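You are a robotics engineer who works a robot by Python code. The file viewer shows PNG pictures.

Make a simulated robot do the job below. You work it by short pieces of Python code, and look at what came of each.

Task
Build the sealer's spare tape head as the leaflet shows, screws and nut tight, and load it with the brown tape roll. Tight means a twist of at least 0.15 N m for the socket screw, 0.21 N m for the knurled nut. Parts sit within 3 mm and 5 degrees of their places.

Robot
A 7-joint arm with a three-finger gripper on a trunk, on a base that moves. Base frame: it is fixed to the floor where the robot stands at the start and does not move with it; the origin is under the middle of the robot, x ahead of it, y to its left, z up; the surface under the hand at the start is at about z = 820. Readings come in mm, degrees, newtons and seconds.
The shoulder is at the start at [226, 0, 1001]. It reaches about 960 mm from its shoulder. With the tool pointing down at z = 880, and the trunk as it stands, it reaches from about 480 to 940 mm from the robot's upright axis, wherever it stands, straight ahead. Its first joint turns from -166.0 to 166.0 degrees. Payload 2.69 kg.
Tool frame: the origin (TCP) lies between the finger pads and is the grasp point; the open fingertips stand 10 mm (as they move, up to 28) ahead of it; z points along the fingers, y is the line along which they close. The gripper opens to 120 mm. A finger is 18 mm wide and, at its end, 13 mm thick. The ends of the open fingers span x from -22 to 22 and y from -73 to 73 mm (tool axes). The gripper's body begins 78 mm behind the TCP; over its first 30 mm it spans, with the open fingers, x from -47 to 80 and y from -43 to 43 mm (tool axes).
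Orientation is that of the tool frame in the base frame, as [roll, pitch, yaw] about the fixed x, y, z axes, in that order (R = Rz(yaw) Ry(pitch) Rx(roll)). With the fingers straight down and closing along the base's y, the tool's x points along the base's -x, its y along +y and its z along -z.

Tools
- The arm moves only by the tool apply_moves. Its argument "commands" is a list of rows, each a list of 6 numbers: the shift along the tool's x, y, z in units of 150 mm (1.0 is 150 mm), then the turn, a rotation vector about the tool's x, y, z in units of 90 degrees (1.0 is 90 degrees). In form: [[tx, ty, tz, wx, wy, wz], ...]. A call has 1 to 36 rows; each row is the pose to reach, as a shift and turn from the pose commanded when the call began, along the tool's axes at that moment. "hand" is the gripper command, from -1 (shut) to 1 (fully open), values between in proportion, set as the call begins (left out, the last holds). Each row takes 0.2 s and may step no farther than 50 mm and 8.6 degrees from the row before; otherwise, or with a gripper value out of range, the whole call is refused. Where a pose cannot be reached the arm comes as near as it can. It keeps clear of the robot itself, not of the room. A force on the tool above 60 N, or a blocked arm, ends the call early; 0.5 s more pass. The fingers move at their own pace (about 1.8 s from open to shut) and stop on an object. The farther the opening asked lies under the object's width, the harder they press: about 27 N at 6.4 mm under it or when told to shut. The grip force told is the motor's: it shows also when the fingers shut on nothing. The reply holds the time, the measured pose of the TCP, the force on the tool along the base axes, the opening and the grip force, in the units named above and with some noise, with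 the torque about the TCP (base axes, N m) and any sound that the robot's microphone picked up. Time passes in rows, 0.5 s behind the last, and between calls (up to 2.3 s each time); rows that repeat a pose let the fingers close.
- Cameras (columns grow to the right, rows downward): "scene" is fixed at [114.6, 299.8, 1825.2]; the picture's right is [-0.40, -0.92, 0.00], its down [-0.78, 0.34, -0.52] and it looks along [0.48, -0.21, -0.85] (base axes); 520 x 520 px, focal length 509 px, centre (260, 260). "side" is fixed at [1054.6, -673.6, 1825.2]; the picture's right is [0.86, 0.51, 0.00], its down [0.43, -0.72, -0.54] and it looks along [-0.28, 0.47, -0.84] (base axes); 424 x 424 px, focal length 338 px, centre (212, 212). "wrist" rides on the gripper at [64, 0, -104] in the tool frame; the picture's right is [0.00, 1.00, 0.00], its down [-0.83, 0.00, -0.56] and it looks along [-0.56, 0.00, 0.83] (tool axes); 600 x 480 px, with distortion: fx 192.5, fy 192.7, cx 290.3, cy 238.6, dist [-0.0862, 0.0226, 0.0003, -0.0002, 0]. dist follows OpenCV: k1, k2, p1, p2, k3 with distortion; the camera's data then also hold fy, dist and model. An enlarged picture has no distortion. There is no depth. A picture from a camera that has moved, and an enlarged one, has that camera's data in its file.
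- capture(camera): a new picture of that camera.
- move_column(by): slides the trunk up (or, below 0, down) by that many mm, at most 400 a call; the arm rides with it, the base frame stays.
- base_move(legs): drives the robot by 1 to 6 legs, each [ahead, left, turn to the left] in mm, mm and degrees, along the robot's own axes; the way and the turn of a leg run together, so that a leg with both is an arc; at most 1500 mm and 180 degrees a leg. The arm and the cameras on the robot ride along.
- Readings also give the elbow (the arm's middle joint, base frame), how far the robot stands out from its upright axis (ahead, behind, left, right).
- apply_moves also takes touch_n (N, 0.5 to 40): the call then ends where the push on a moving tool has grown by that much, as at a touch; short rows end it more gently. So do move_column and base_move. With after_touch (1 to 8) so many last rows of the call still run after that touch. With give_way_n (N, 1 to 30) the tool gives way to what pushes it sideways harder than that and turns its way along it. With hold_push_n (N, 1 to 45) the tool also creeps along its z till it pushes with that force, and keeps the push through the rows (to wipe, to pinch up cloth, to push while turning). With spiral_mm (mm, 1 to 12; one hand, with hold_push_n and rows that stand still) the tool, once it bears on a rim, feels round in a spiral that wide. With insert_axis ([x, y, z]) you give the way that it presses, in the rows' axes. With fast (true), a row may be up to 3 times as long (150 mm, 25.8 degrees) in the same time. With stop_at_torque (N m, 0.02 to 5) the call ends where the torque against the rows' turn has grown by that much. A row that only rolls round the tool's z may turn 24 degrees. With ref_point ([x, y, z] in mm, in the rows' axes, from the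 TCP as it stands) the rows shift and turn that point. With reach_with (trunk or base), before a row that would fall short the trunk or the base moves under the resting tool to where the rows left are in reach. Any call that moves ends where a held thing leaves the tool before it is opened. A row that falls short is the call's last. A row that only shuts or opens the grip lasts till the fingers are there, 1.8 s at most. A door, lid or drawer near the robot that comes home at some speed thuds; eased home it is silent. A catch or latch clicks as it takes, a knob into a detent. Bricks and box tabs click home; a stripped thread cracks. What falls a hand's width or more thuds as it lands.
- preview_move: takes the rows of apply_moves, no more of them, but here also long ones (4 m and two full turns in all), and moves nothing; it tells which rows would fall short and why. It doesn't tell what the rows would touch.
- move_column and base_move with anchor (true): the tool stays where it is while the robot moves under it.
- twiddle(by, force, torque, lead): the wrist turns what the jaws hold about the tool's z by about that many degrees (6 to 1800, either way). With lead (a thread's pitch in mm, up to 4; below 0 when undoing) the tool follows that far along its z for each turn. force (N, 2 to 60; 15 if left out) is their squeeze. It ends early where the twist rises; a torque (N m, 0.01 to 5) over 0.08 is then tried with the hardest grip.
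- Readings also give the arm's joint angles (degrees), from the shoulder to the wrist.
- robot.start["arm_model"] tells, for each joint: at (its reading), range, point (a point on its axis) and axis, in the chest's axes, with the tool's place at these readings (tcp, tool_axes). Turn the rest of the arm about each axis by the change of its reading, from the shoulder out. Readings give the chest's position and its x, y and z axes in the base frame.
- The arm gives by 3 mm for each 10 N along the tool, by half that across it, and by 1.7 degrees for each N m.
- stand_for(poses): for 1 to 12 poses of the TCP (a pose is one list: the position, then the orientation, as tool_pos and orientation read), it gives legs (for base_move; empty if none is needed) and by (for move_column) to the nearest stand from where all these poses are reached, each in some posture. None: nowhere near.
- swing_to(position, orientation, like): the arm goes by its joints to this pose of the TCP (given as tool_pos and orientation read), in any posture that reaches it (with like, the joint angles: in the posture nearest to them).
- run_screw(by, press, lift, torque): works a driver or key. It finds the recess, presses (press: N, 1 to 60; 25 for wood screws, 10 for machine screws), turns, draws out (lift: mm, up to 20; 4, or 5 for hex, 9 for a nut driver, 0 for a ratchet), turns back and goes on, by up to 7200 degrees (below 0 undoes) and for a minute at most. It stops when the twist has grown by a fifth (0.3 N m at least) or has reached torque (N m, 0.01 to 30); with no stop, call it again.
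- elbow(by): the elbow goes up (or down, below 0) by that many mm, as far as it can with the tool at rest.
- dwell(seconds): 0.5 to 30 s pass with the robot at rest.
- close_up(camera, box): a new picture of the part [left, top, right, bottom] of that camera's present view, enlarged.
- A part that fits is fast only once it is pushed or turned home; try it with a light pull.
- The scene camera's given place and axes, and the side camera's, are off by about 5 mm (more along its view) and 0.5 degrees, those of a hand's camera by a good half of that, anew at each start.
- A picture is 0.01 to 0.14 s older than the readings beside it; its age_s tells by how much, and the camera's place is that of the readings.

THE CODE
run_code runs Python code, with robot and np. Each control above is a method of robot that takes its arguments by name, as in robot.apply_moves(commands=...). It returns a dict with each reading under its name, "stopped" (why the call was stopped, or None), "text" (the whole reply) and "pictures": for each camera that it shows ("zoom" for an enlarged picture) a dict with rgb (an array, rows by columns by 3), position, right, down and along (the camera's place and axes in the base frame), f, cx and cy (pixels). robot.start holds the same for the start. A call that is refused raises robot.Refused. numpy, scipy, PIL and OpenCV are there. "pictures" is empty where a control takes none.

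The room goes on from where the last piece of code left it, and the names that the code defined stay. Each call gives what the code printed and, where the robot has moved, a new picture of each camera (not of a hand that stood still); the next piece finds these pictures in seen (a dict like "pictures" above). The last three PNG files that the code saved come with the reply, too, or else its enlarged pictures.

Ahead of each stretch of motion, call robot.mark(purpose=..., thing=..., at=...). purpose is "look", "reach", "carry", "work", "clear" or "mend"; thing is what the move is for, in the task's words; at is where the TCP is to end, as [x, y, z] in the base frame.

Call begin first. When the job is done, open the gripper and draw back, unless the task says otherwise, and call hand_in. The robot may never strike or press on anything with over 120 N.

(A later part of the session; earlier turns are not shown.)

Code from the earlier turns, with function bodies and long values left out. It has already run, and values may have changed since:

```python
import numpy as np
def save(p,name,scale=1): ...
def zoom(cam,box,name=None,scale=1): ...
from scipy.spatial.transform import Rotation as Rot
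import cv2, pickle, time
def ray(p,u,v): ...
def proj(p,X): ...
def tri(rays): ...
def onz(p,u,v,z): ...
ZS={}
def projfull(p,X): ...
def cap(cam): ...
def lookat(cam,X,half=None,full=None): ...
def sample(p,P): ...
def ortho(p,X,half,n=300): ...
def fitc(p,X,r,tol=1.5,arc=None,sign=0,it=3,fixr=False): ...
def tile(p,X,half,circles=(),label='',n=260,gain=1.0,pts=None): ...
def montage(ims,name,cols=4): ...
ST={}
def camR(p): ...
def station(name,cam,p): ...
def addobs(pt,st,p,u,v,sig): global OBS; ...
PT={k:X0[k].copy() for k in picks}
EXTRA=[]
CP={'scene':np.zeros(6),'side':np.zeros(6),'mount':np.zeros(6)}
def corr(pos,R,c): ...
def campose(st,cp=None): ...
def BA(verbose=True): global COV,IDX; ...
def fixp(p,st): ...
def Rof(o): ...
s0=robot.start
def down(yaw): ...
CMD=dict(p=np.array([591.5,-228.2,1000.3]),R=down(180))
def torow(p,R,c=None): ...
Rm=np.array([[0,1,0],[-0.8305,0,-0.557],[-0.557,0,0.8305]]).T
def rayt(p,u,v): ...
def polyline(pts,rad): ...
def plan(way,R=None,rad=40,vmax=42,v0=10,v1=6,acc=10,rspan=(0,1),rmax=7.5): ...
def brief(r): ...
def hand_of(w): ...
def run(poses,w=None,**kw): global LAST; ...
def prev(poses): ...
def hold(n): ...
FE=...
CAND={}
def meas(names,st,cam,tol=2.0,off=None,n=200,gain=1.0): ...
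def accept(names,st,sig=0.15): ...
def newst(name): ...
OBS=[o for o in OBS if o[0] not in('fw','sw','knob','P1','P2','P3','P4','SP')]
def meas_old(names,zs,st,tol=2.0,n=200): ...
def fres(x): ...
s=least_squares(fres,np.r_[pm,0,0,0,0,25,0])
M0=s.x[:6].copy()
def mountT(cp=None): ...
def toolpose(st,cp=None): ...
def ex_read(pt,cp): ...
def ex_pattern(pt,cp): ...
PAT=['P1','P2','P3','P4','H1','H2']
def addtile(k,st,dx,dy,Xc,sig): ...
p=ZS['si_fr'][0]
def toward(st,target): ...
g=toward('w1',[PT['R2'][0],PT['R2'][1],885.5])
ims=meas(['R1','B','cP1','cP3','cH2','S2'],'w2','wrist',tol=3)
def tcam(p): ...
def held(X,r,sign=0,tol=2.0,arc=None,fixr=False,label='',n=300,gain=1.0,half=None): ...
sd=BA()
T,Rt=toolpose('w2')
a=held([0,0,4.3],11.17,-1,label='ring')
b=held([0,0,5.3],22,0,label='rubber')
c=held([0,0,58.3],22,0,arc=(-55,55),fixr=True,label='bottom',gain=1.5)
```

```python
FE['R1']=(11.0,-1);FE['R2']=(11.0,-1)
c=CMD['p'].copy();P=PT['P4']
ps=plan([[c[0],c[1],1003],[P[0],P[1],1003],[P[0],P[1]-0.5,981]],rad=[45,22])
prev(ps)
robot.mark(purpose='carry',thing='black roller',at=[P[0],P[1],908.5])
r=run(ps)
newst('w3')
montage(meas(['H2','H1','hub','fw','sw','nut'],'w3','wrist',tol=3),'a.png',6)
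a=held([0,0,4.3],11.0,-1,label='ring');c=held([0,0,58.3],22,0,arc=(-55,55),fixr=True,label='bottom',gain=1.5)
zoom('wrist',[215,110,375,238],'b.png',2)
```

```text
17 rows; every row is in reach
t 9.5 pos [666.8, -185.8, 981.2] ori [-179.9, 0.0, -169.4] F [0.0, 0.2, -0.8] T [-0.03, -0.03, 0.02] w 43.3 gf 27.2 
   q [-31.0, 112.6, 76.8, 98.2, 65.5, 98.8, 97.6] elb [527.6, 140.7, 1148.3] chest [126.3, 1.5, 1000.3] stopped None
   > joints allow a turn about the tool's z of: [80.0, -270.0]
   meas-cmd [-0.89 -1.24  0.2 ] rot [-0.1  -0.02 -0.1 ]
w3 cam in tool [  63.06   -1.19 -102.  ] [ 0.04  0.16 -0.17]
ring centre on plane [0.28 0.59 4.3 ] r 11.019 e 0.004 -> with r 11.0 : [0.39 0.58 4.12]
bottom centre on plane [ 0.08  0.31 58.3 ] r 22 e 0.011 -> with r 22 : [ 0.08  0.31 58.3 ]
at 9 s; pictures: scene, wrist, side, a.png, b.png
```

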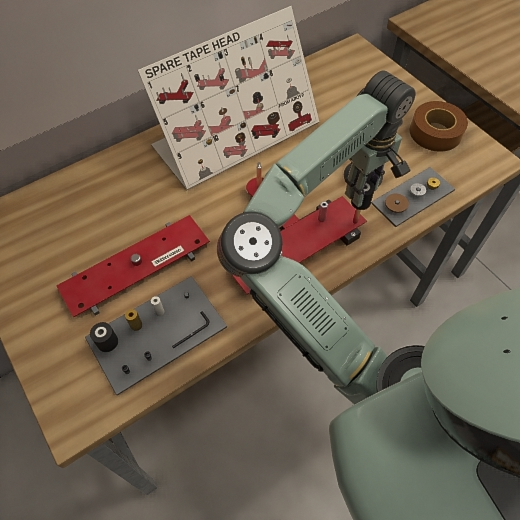

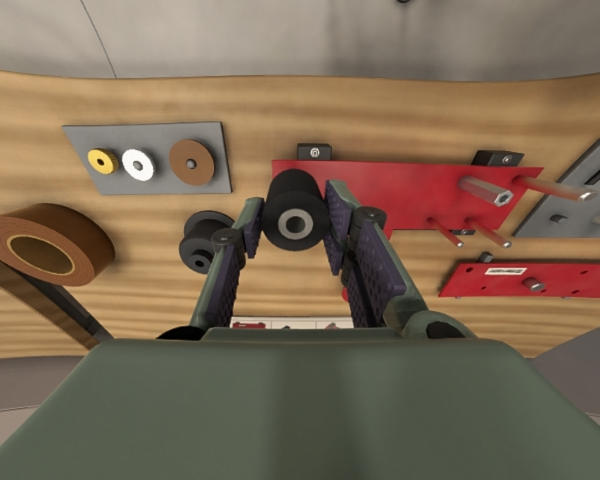

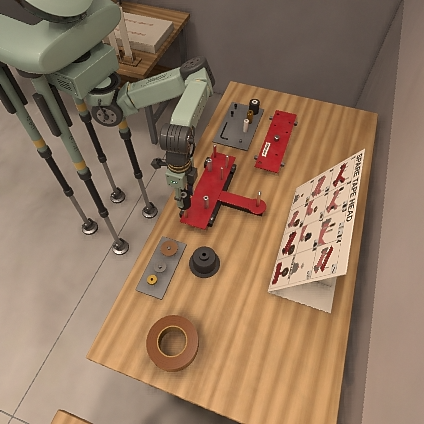

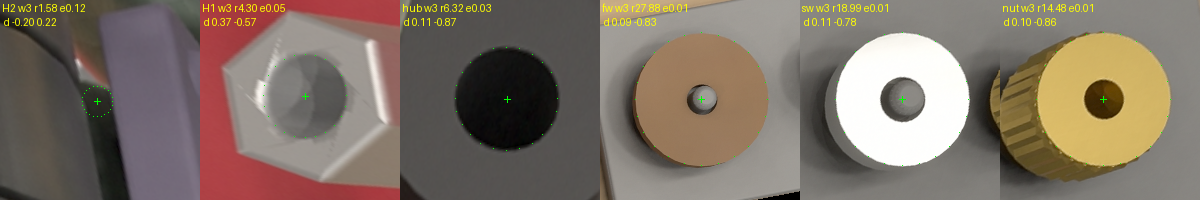

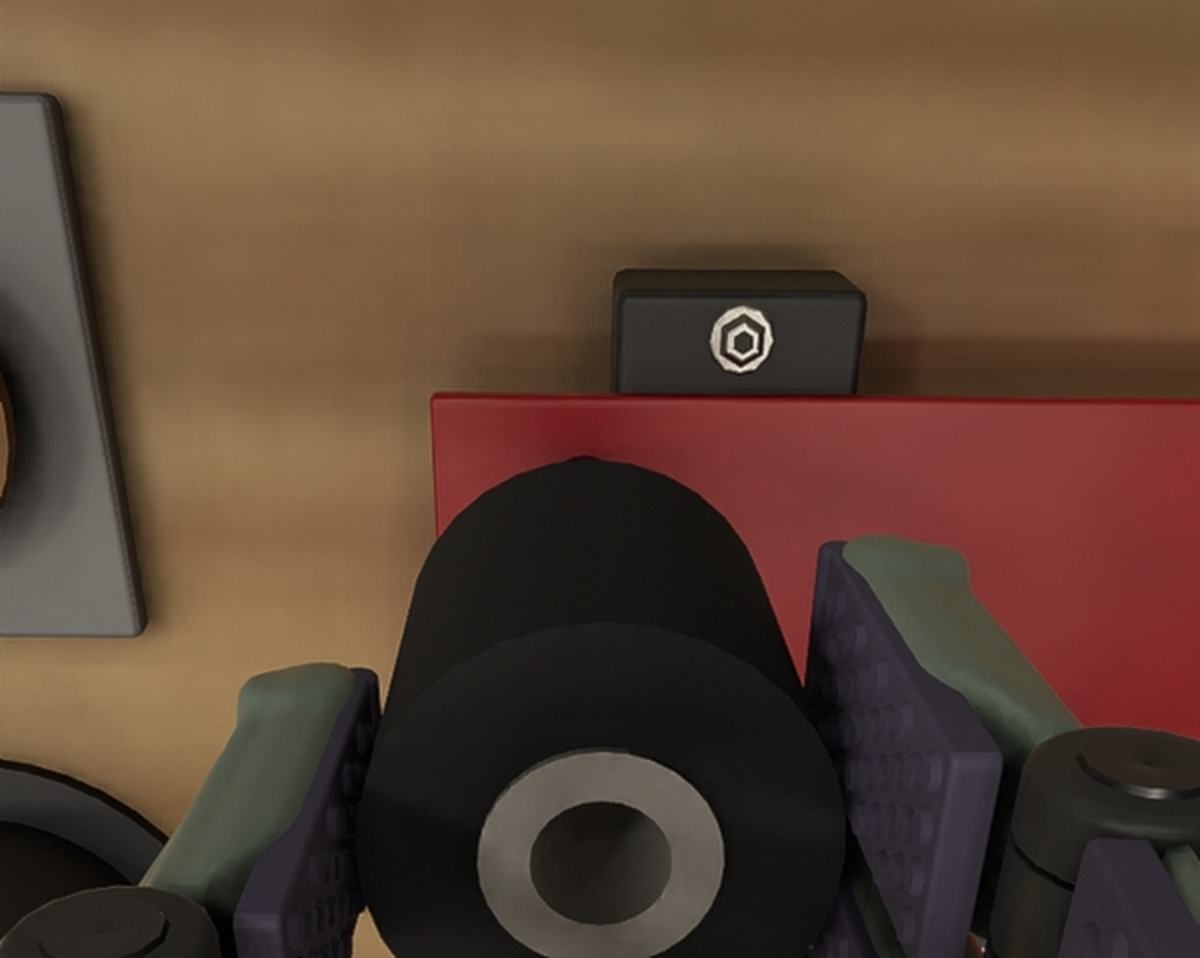

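```python
accept(['H1','hub','fw','sw','nut'],'w3',0.1)
p=zoom('wrist',[215,110,375,238]);addobs('bolt','w3',p,743/2,342/2,1/p['f']);addobs('fc4','w3',p,433/2,399/2,1.5/p['f'])
ims=meas(['cP4','cH2','cP3','cH1'],'w3','wrist',tol=2);accept(['cP4','cH2'],'w3',0.2)
FE['tape']=(41.0,-1);PT['tape']=np.array([855.7,-546,870.]);ims+=meas(['tape'],'w3','wrist',tol=2)
montage(ims,'a.png',6)
sd=BA()
def where(st,k=None,off=(0,0,0)):
    T,Rt=toolpose(st);print('tool',T,'-cmd',T-CMD['p'],'rot',Rot.from_matrix(Rt@CMD['R'].T).as_rotvec(degrees=True))
    if k is not None:
        d=PT[k]-(T+Rt@np.array(off,float));print(k,PT[k],'minus held point',d);return d
d=where('w3','P4',[0.1,0.3,59.3])
```

```text
cost 21.3 n 112
scene [ 0.11  3.9   7.5   0.16 -0.14  0.35] sd [1.29 1.59 1.2  0.08 0.06 0.05]
side [ 3.21 -1.22  4.6   0.14 -0.07  0.19] sd [1.73 1.45 1.63 0.06 0.08 0.07]
mount [-1.46  1.74  1.63 -0.08  0.02 -0.04] sd [0.69 0.69 0.71 0.09 0.07 0.07]
M [-0.04 -0.06 -0.09 -0.1   0.07  0.03] sd [0.57 0.57 0.58 0.08 0.07 0.07]
w2 [-0.05  0.51  0.05 -0.02 -0.05  0.04] sd [0.4  0.38 0.35 0.07 0.07 0.07]
w3 [ 0.26 -0.11 -0.09 -0.02  0.02 -0.02] sd [0.39 0.38 0.35 0.07 0.07 0.06]
tool [ 666.92 -185.12  980.8 ] -cmd [-0.77 -0.56 -0.2 ] rot [-0.02 -0.05 -0.11]
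P4 [ 667.97 -184.52  913.83] minus held point [ 1.15  0.35 -7.67]
at 9 s; pictures: a.png
```

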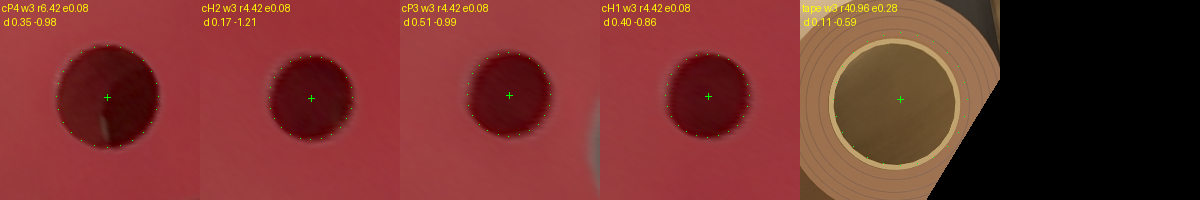

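```python
def line(p1,step=5,first=None):
    p0=CMD['p'].copy();out=[]
    if first is not None: out.append((np.array(first,float),CMD['R']));p0=np.array(first,float)
    p1=np.array(p1,float);n=max(1,int(np.ceil(np.linalg.norm(p1-p0)/step)))
    return out+[(p0+(p1-p0)*(i+1)/n,CMD['R']) for i in range(n)]
c=CMD['p']+[1.0,0.3,0]
r=run(line([c[0],c[1],906.5],5,first=[c[0],c[1],977]),touch_n=10)
newst('w4')
a=held([0,0,4.3],11.0,-1,label='ring')
zoom('wrist',[215,130,375,258],'b.png',2)
```

```text
t 13.0 pos [669.1, -184.6, 907.2] ori [-179.9, 0.0, -169.5] F [0.1, -2.3, 2.1] T [-0.04, 0.0, 0.02] w 43.3 gf 26.7 
   q [-31.7, 107.3, 82.4, 103.7, 71.3, 92.9, 95.8] elb [539.2, 146.6, 1115.0] chest [126.1, 1.4, 1000.5] stopped None
   > joints allow a turn about the tool's z of: [80.0, -270.0]
   meas-cmd [ 0.41 -0.34  0.7 ] rot [-0.1  -0.02 -0.2 ]
w4 cam in tool [  64.59   -1.33 -104.2 ] [ 0.01  0.22 -0.28]
ring centre on plane [0.09 0.59 4.3 ] r 11.032 e 0.036 -> with r 11.0 : [0.27 0.58 3.99]
at 13 s; pictures: scene, wrist, side, b.png
```

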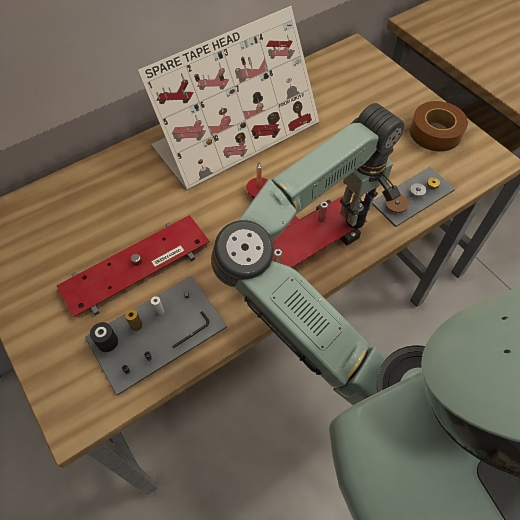

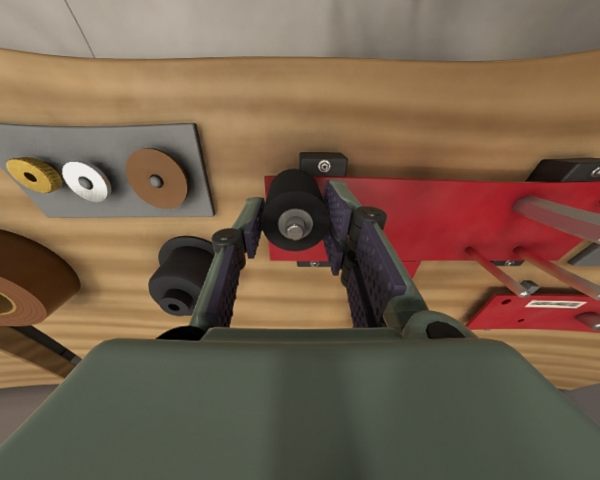

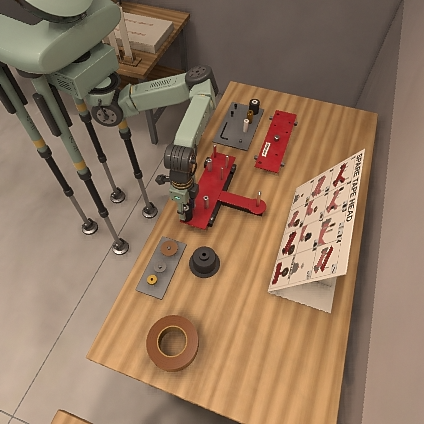

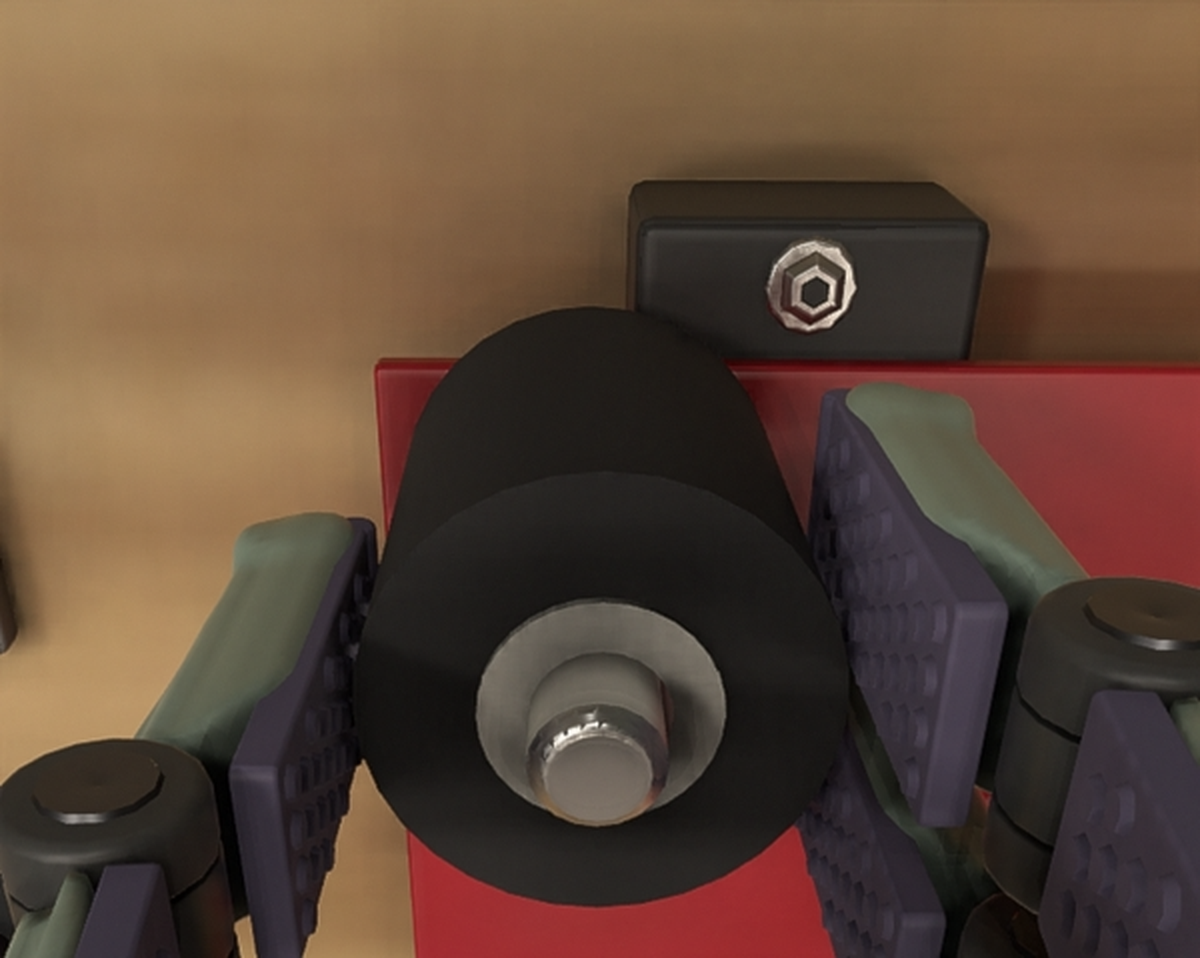

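```python
p=zoom('wrist',[215,130,375,258]);addobs('bolt','w4',p,815/2,291/2,1/p['f']);addobs('fc4','w4',p,378/2,366/2,1.5/p['f']);addobs('P4','w4',p,597/2,778/2,1/p['f'])
ims=meas(['hub','fw','sw','nut','cP4','cH2'],'w4','wrist',tol=2);accept(['hub','fw','sw','nut'],'w4',0.1)
montage(ims,'a.png',6)
sd=BA();where('w4','P4',[0.1,0.3,0])
c=CMD['p'].copy();P=PT['R1']
robot.mark(purpose='clear',thing='black roller',at=[c[0],c[1],960])
r=run(hold(1),w=62)
ps=plan([[c[0],c[1],980],[P[0],P[1],980],[P[0],P[1],930]],down(214),rad=[30,45],rspan=(0.15,0.85))
prev(ps)
robot.mark(purpose='reach',thing='second black roller',at=[P[0],P[1],885.5])
r=run(ps)
newst('w5')
montage(meas(['R1','W','S1','S2','cP1','cP2','cH1','cP3','cH2','cP4'],'w5','wrist',tol=3),'b.png',6)
```

```text
cost 25.0 n 119
scene [ 0.09  3.9   7.66  0.16 -0.14  0.34] sd [1.24 1.55 1.15 0.08 0.06 0.05]
side [ 3.52 -1.08  4.66  0.15 -0.07  0.18] sd [1.68 1.43 1.55 0.06 0.08 0.07]
mount [-1.47  1.74  2.03 -0.09  0.01 -0.04] sd [0.67 0.67 0.68 0.09 0.07 0.07]
w2 [-0.03  0.55 -0.18 -0.03 -0.04  0.04] sd [0.39 0.37 0.33 0.07 0.07 0.06]
w3 [ 0.29 -0.02 -0.3  -0.02  0.03 -0.03] sd [0.34 0.35 0.31 0.07 0.06 0.06]
w4 [-0.1  -0.25  0.9   0.01 -0.03  0.02] sd [0.34 0.35 0.34 0.07 0.07 0.06]
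tool [ 668.48 -184.6   907.76] -cmd [-0.21 -0.34  1.26] rot [-0.06 -0.06 -0.16]
P4 [ 668.24 -184.48  913.75] minus held point [-0.09 -0.16  5.99]
t 13.7 pos [669.3, -185.1, 907.1] ori [-179.9, 0.0, -169.5] F [0.0, 0.2, 0.0] T [-0.01, 0.01, -0.02] w 62.4 gf 0.1 
   q [-31.8, 107.3, 82.5, 103.8, 71.5, 92.8, 95.8] elb [532.2, 150.9, 1114.3] chest [126.3, 1.5, 1000.3] stopped None
   > mean force: [0.0, -0.57, 0.86]
   > joints allow a turn about the tool's z of: [80.0, -270.0]
   meas-cmd [ 0.61 -0.84  0.6 ] rot [-0.1  -0.02 -0.2 ]
21 rows; every row is in reach
t 18.3 pos [618.3, 427.2, 930.3] ori [-179.9, 0.2, -146.1] F [-0.3, 0.1, 0.2] T [-0.01, 0.0, 0.02] w 62.4 gf 0.0 
   q [-87.6, 102.1, 79.9, 78.4, 80.0, 102.0, 153.3] elb [279.0, 348.1, 1085.6] chest [125.7, 0.2, 1002.4] stopped None
   > joints allow a turn about the tool's z of: [20.0, -190.0]
   meas-cmd [-2.03  0.07  0.3 ] rot [ 0.03 -0.22 -0.1 ]
w5 cam in tool [  63.63   -1.64 -104.22] [ 0.09  0.21 -0.11]
at 18 s; pictures: scene, wrist, side, a.png, b.png
```

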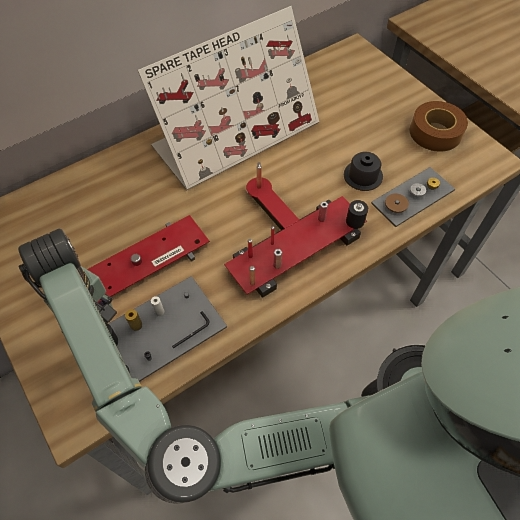

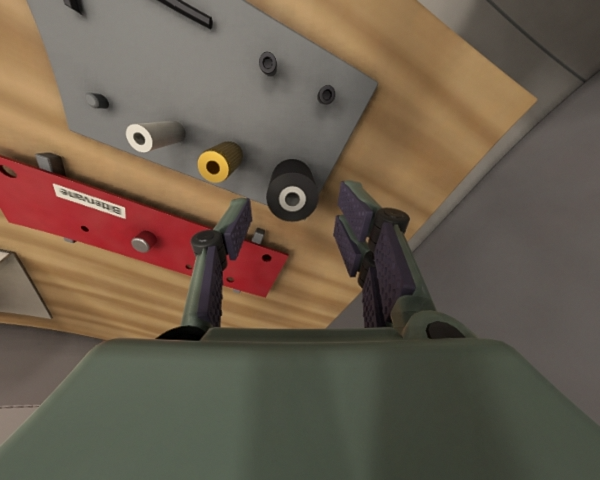

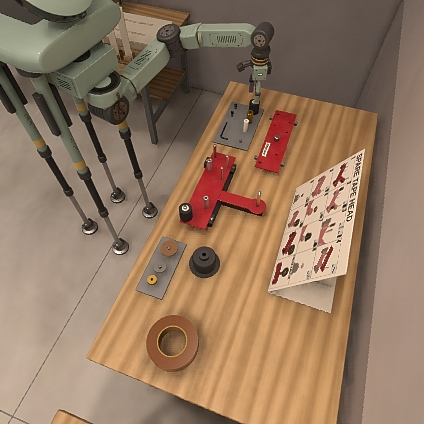

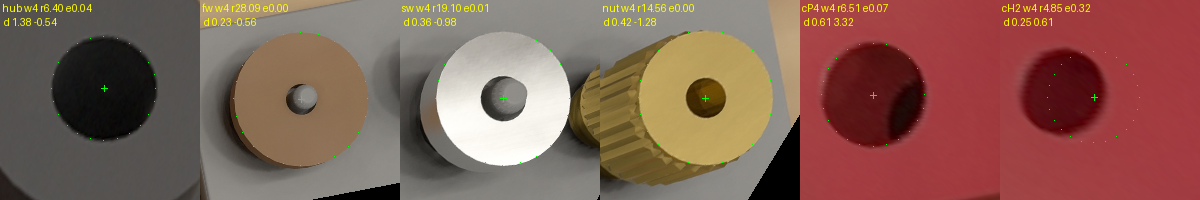

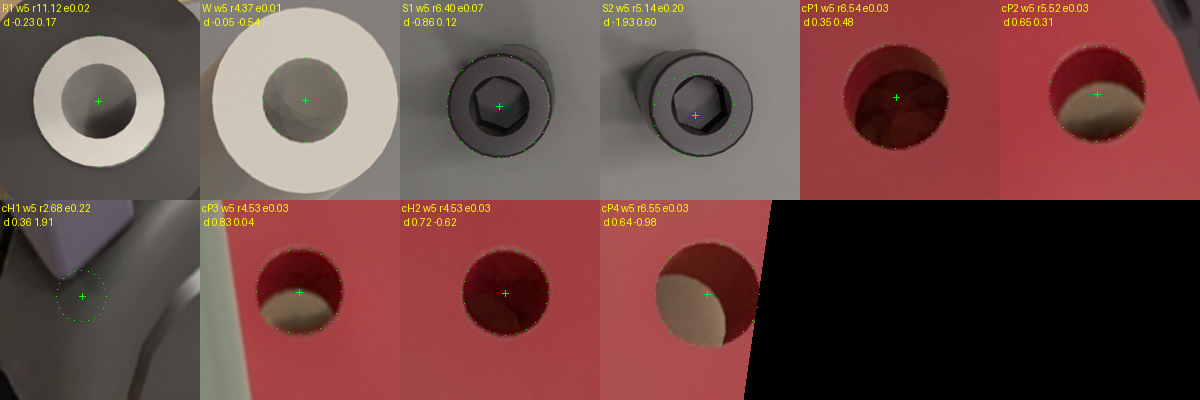

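```python
FE['S1']=(6.5,0);FE['S2']=(6.5,0)
ims=meas(['B'],'w5','wrist',tol=1.5)+meas(['S1','S2'],'w5','wrist',tol=0.8,off=[-0.6,0,0])
accept(['R1','W','B','cP1','cP2','cP3','cH2'],'w5',0.1)
PT['knob']=np.array([778.3,313.0,856.]);FE['knob']=(9.0,0)
ims+=meas(['knob'],'w5','wrist',tol=1.5)+meas(['knob'],'scene','scene',tol=1.5)+meas(['knob'],'side','side',tol=1.5)
montage(ims,'a.png',6)
t=time.time();sd=BA();print(time.time()-t)
d=where('w5','R1')
g=toward('w5',[PT['R1'][0],PT['R1'][1],885.5]);print(g-CMD['p'])
r=run(plan([[g[0],g[1],g[2]+22],g],rad=15))
r=run(hold(1),w=30)
a=held([0,0,4.3],11.0,-1,label='ring');c=held([0,0,58.3],22,0,arc=(-55,55),fixr=True,label='bottom',gain=1.5)
```

```text
cost 27.9 n 126
scene [ 0.83  4.06  7.67  0.17 -0.17  0.33] sd [1.07 1.45 0.92 0.07 0.05 0.04]
side [ 3.38 -1.08  4.65  0.14 -0.07  0.15] sd [1.64 1.41 1.49 0.06 0.08 0.06]
mount [-1.64  1.59  2.2  -0.1   0.03 -0.05] sd [0.61 0.63 0.66 0.08 0.06 0.06]
w3 [ 0.29  0.05 -0.41 -0.03  0.03 -0.03] sd [0.33 0.34 0.29 0.06 0.06 0.05]
w4 [-0.09 -0.16  0.8   0.   -0.02  0.02] sd [0.33 0.34 0.33 0.07 0.07 0.06]
w5 [-0.05 -0.16  0.77  0.04 -0.03 -0.01] sd [0.39 0.37 0.36 0.07 0.07 0.06]
7.705936670303345
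tool [618.53 427.15 930.69] -cmd [-1.8   0.02  0.69] rot [ 0.07 -0.12 -0.18]
R1 [620.1  426.97 881.65] minus held point [  1.58  -0.18 -49.04]
[  1.58  -0.18 -45.19]
t 19.5 pos [622.2, 427.3, 884.1] ori [-179.9, 0.2, -146.1] F [0.5, -0.2, -0.2] T [-0.02, -0.04, 0.01] w 62.4 gf 0.1 
   q [-88.3, 98.7, 82.5, 81.0, 82.5, 98.6, 152.4] elb [270.5, 354.3, 1058.3] chest [125.7, 0.2, 1002.4] stopped None
   > joints allow a turn about the tool's z of: [20.0, -270.0]
   meas-cmd [ 0.3   0.35 -0.71] rot [ 0.03 -0.22 -0.1 ]
t 20.5 pos [620.2, 426.4, 883.3] ori [-179.8, 0.2, -146.1] F [0.1, -0.4, 0.3] T [-0.04, -0.03, -0.01] w 42.8 gf 26.6 
   q [-88.4, 98.6, 82.5, 81.2, 82.5, 98.6, 152.3] elb [270.5, 354.3, 1058.3] chest [125.7, 0.2, 1002.4] stopped None
   > mean force: [0.12, -0.15, -0.11]
   > joints allow a turn about the tool's z of: [20.0, -270.0]
   meas-cmd [-1.7  -0.55 -1.51] rot [-0.05 -0.28 -0.1 ]
ring centre on plane [-0.49  0.38  4.3 ] r 11.109 e 0.036 -> with r 11.0 : [0.12 0.35 3.25]
bottom centre on plane [-0.35  0.53 58.3 ] r 22 e 0.033 -> with r 22 : [-0.35  0.53 58.3 ]
at 21 s; pictures: scene, wrist, side, a.png
```

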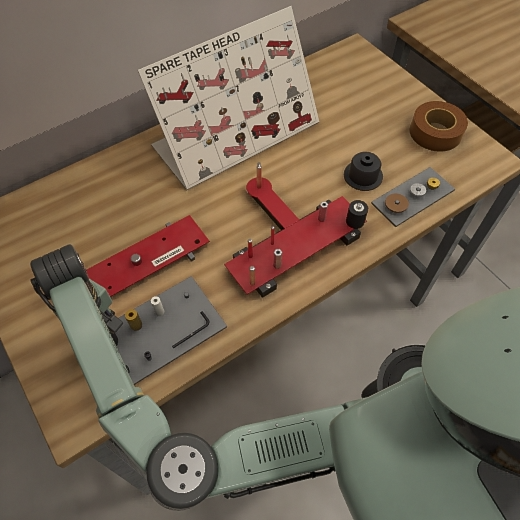

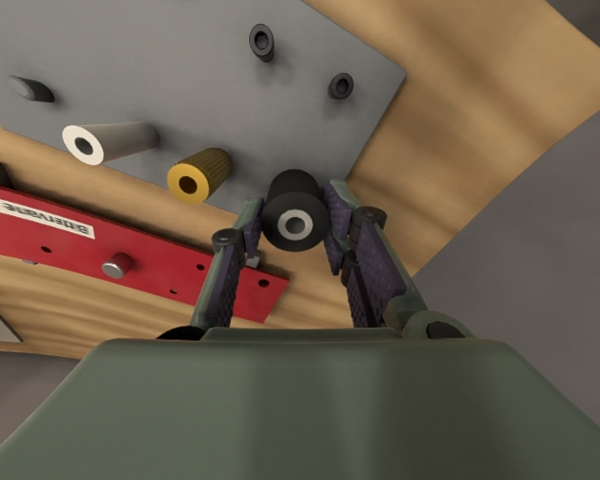

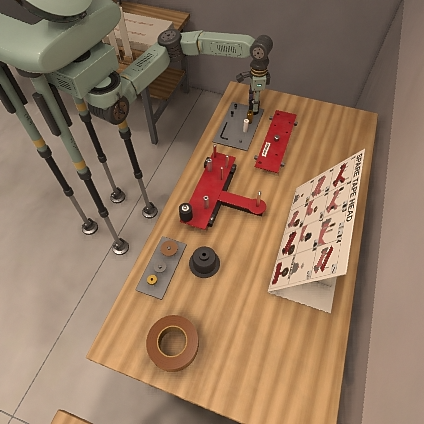

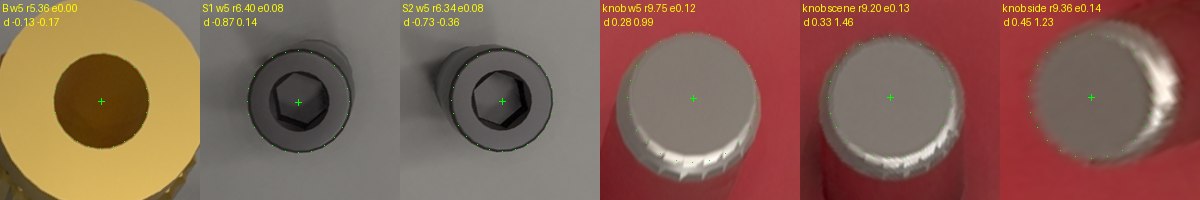

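```python
c=CMD['p'].copy();P=PT['P1']
ps=plan([[c[0],c[1],995],[P[0],P[1],998],[P[0]+0.5,P[1],980]],rad=[45,18])
prev(ps)
robot.mark(purpose='carry',thing='second black roller',at=[P[0],P[1],907])
r=run(ps)
newst('w6')
montage(meas(['H1','H2','B','W','cP4','cH2','hub','fw','S1','S2'],'w6','wrist',tol=2.5),'a.png',6)
a=held([0,0,3.25],11.0,-1,label='ring');c=held([0,0,57.3],22,0,arc=(-55,55),fixr=True,label='bottom',gain=1.5)
```

```text
14 rows; every row is in reach
t 23.8 pos [612.5, 100.0, 981.0] ori [-179.8, 0.2, -146.1] F [-0.1, -0.2, -1.0] T [-0.03, -0.03, 0.01] w 42.8 gf 26.8 
   q [-77.9, 113.1, 70.4, 113.4, 60.9, 97.2, 104.7] elb [325.4, 311.7, 1153.8] chest [125.1, 0.1, 1001.7] stopped None
   > joints allow a turn about the tool's z of: [70.0, -10.0]
   meas-cmd [-2.83 -0.48  1.  ] rot [-0.05 -0.28 -0.1 ]
w6 cam in tool [  62.96   -1.19 -104.12] [ 0.19  0.17 -0.07]
numpy/_core/fromnumeric.py:3860: RuntimeWarning: Mean of empty slice.
  return _methods._mean(a, axis=axis, dtype=dtype,
numpy/_core/_methods.py:144: RuntimeWarning: invalid value encountered in scalar divide
  ret = ret.dtype.type(ret / rcount)
ring centre on plane [0.08 0.41 3.25] r 10.988 e 0.007 -> with r 11.0 : [0.01 0.41 3.36]
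bottom centre on plane [-0.18  0.5  57.3 ] r 22 e 0.011 -> with r 22 : [-0.18  0.5  57.3 ]
at 24 s; pictures: scene, wrist, side, a.png
```

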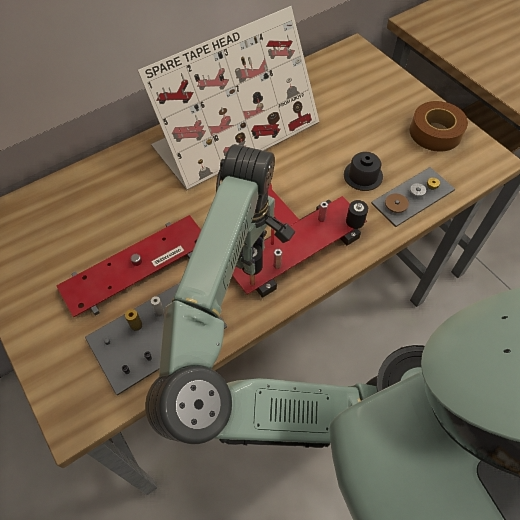

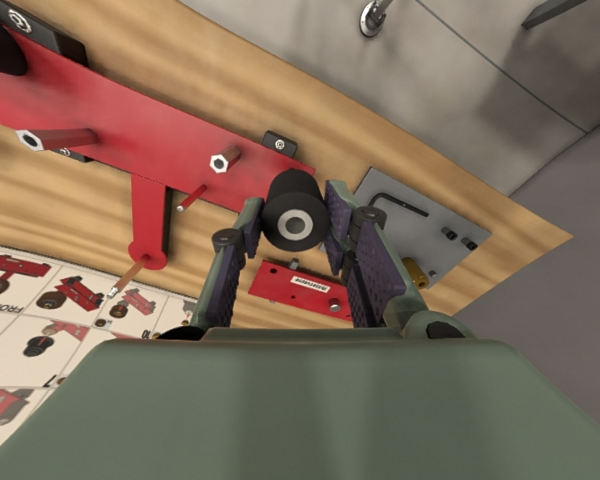

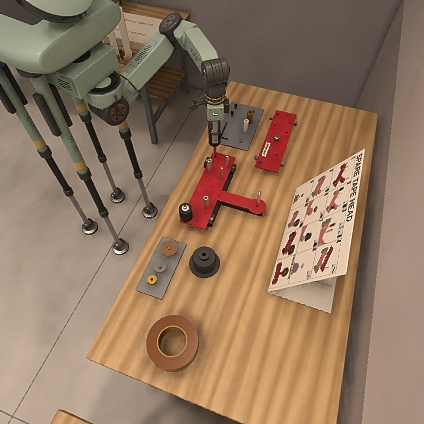

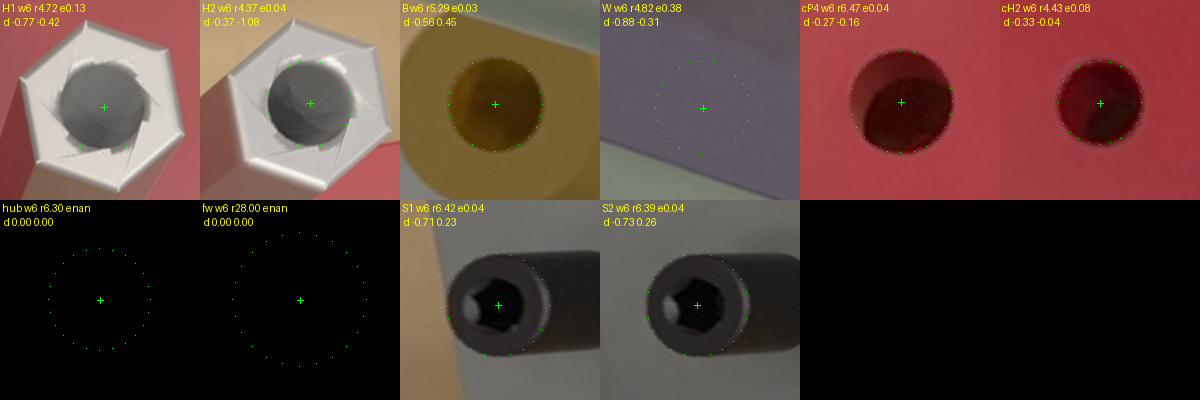

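```python
def refit(k,st,r=None,tol=0.5,off=(0,0),fixr=True,n=200,sign=None,arc=None):
    p,u,v,C,rr,e=CAND[(k,st)];r=r or FE[k][0];X=C+[off[0],off[1],0]
    C,rr,e,Q=fitc(p,X,r,tol=tol,sign=FE[k][1] if sign is None else sign,fixr=fixr,arc=arc);u,v=proj(p,C);CAND[(k,st)]=(p,u,v,C,rr,e)
    return tile(p,PT[k],max(r*1.5,r+6),[(C,rr)],f'{k} {st} r{rr:.2f} e{e:.2f}\n d {C[0]-PT[k][0]:.2f} {C[1]-PT[k][1]:.2f}',n=n)
ims=[refit('H1','w6',4.3,0.4,(0.2,0.2),n=300)]
accept(['H1','H2','B','cP4','cH2'],'w6',0.15)
for k,h in [('P3',8),('SP',10),('bolt1',10),('fc1',10)]:
    p=fixp(lookat('wrist',PT[k],h,fixp(cap('wrist'),'w6')),'w6');CAND[(k,'w6')]=(p,);ims.append(tile(p,PT[k],7.5,[(PT[k],2)],k,n=300))
montage(ims,'a.png',5)
sd=BA();d=where('w6','P1',[-0.1,0.5,58.3])
```

```text
cost 31.8 n 131
scene [ 1.29  4.39  7.69  0.19 -0.18  0.34] sd [1.02 1.4  0.91 0.07 0.05 0.04]
side [ 2.87 -0.91  4.33  0.14 -0.05  0.14] sd [1.59 1.4  1.46 0.06 0.07 0.06]
mount [-2.04  1.44  2.27 -0.13  0.03 -0.05] sd [0.56 0.6  0.64 0.08 0.06 0.06]
w4 [-0.06 -0.14  0.69  0.01 -0.03  0.03] sd [0.32 0.33 0.32 0.07 0.07 0.06]
w5 [ 0.1  -0.2   0.59  0.05 -0.05 -0.  ] sd [0.36 0.35 0.34 0.06 0.06 0.05]
w6 [-0.35 -0.11  0.74 -0.06  0.03 -0.03] sd [0.34 0.32 0.27 0.06 0.06 0.05]
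tool [613.19 100.38 981.2 ] -cmd [-2.13 -0.1   1.2 ] rot [ 0.   -0.18 -0.16]
P1 [614.81 100.14 913.68] minus held point [ 1.62 -0.72 -9.22]
at 24 s; pictures: a.png
```

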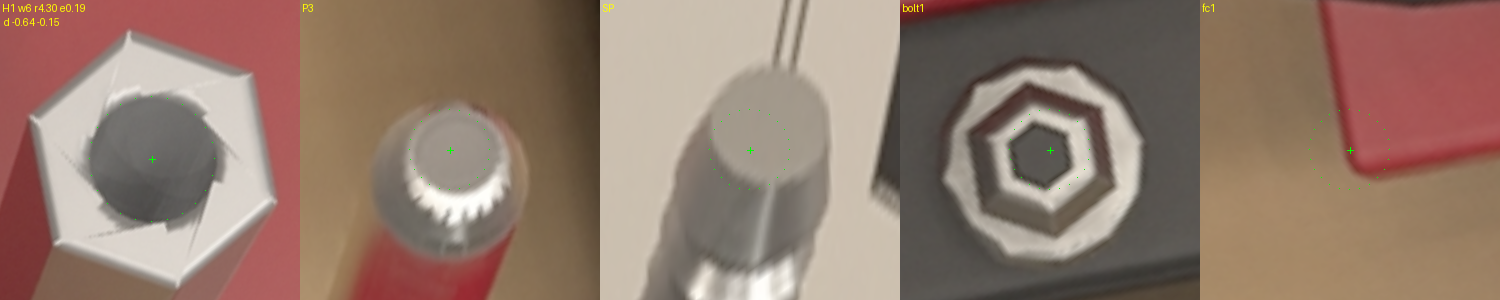

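```python
TIL={}
def tiles(names,st,cam='wrist',half=7.5,n=300,rs=None,gain=1):
    full=fixp(cap(cam),st);ims=[]
    for k in names:
        p=fixp(lookat(cam,PT[k],half+2,full),st);TIL[(k,st)]=(p,PT[k].copy(),half,n);ims.append(tile(p,PT[k],half,[(PT[k],(rs or {}).get(k,2))],k+' '+st,n=n,gain=gain))
    return ims
def pick(k,st,u,v,sig=0.15):
    p,X,half,n=TIL[(k,st)];s=2*half/n;u%=n;v%=n;C=X+[-(v-n/2)*s,-(u-n/2)*s,0];uu,vv=proj(p,C);addobs(k,st,p,uu,vv,sig/((C-p['position'])@p['along']));return C
montage(tiles(['P3','SP','bolt1','bolt3','bolt'],'w6'),'a.png',5)
c=CMD['p']+[1.5,-0.6,0]
r=run(line([c[0],c[1],904.8],5,first=[c[0],c[1],977]),touch_n=10)
zoom('wrist',[215,130,375,258],'b.png',1.5)
```

```text
t 27.2 pos [616.5, 99.4, 905.7] ori [-179.9, 0.2, -146.1] F [-2.3, 1.1, 6.2] T [0.02, 0.05, -0.04] w 42.8 gf 26.8 
   q [-77.6, 108.9, 78.2, 119.0, 67.9, 90.7, 102.7] elb [330.1, 323.0, 1123.6] chest [125.4, -0.2, 1001.1] stopped None
   > joints allow a turn about the tool's z of: [70.0, -40.0]
   meas-cmd [-0.33 -0.48  0.9 ] rot [ 0.03 -0.22 -0.1 ]
at 27 s; pictures: scene, wrist, side, a.png, b.png
```

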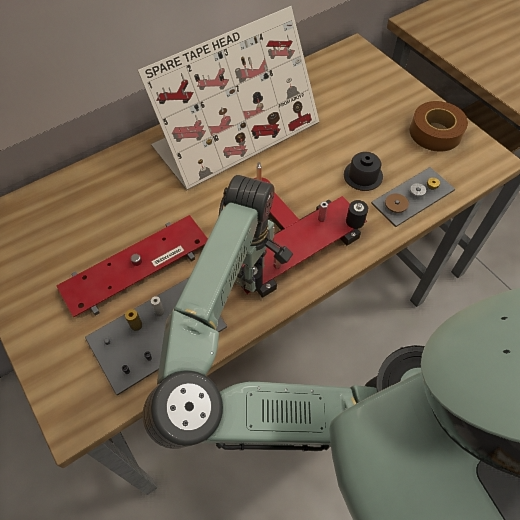

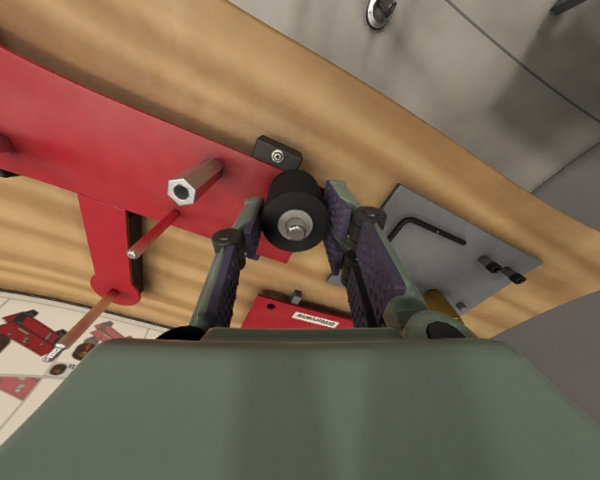

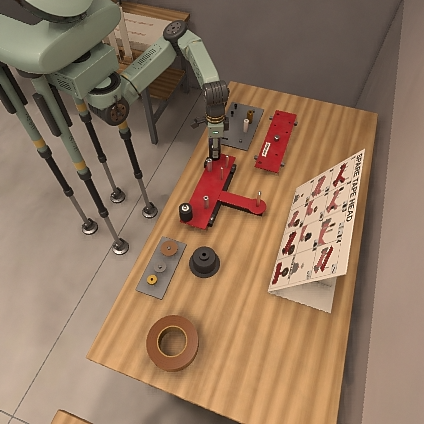

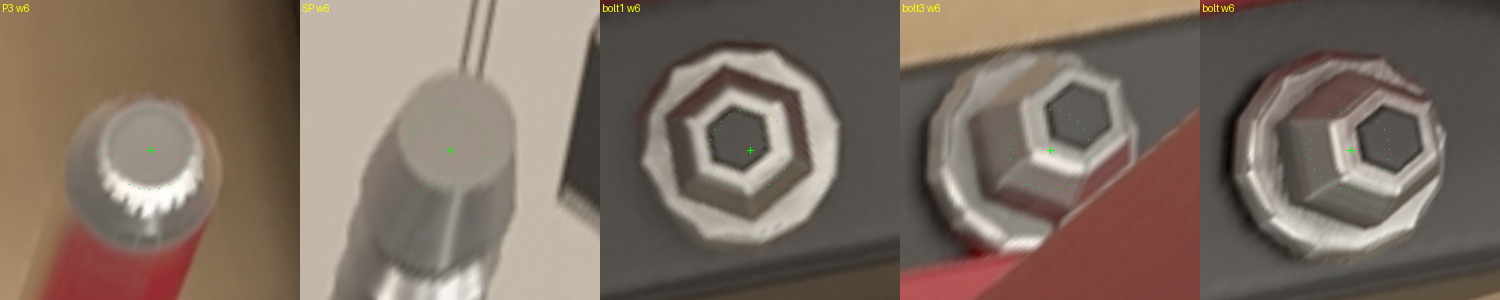

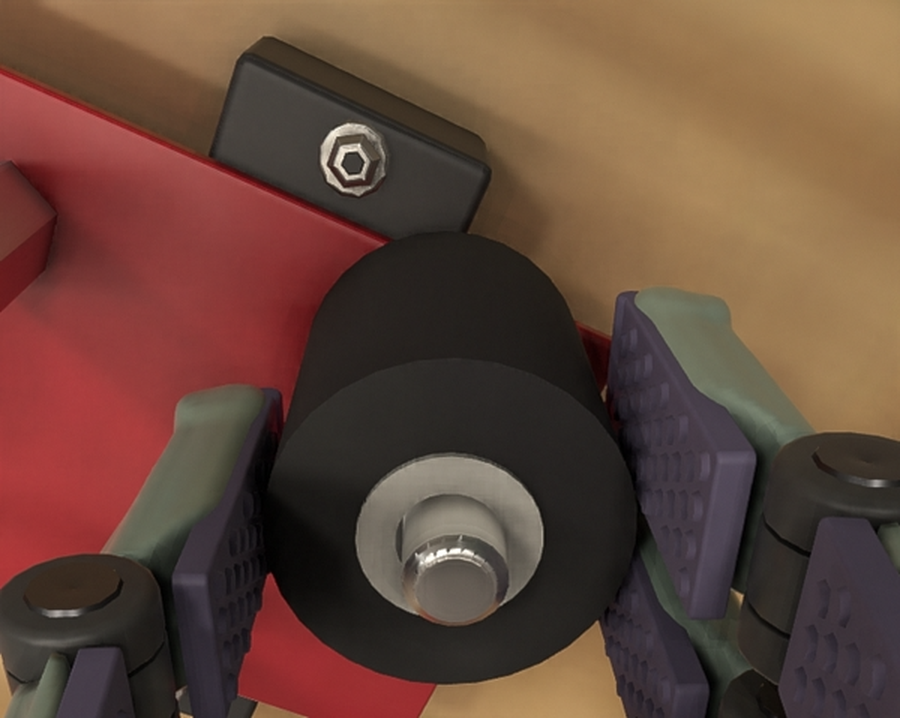

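```python
OBS=[o for o in OBS if not(o[0].startswith('bolt') and o[1] in('scene','side','w0'))]
pick('P3','w6',151,143);pick('SP','w6',457,131,0.2);pick('bolt1','w6',738,136);pick('bolt3','w6',1080,112,0.2);pick('bolt','w6',1388,138,0.2)
newst('w7')
ims=meas(['H1'],'w7','wrist',tol=1.5,n=300);ims=[refit('H1','w7',4.3,0.5,n=300)]+tiles(['P1','P3','SP','bolt1'],'w7')+meas(['cP4'],'w7','wrist',n=300)
montage(ims,'a.png',6)
c=CMD['p'].copy();P=PT['B']
robot.mark(purpose='clear',thing='second black roller',at=[c[0],c[1],960])
r=run(hold(1),w=54)
ps=plan([[c[0],c[1],968],[P[0],P[1],968],[P[0]+1,P[1],925]],rad=[22,40])
prev(ps)
robot.mark(purpose='reach',thing='brass roller',at=[P[0],P[1],885])
r=run(ps)
newst('w8')
montage(meas(['B','W','cP1','cP2','cH1','cP3','cH2','cP4'],'w8','wrist',tol=2.5),'b.png',6)
```

```text
w7 cam in tool [  64.98   -1.33 -105.83] [ 0.04  0.12 -0.16]
t 28.2 pos [616.4, 99.3, 905.7] ori [-179.8, 0.2, -146.1] F [-0.6, -0.3, 0.0] T [0.03, 0.0, 0.02] w 54.4 gf 0.0 
   q [-77.7, 108.9, 78.1, 119.0, 67.9, 90.7, 102.7] elb [330.1, 323.0, 1123.6] chest [125.8, -0.2, 1000.9] stopped None
   > mean force: [-0.29, 0.08, 0.04]
   > joints allow a turn about the tool's z of: [70.0, -40.0]
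   meas-cmd [-0.43 -0.58  0.9 ] rot [-0.05 -0.28 -0.1 ]
12 rows; every row is in reach
t 31.0 pos [633.1, 360.7, 922.4] ori [-179.8, 0.2, -146.1] F [0.0, -0.3, -0.7] T [0.03, -0.03, 0.01] w 54.4 gf 0.0 
   q [-87.2, 102.7, 79.6, 88.4, 77.4, 100.4, 142.7] elb [277.3, 347.7, 1086.5] chest [125.8, -0.2, 1001.0] stopped None
   > joints allow a turn about the tool's z of: [30.0, -130.0]
   meas-cmd [-0.33 -0.03 -2.6 ] rot [-0.05 -0.28 -0.1 ]
w8 cam in tool [  64.56   -1.07 -105.42] [ 0.2   0.17 -0.09]
at 31 s; pictures: scene, wrist, side, a.png, b.png
```

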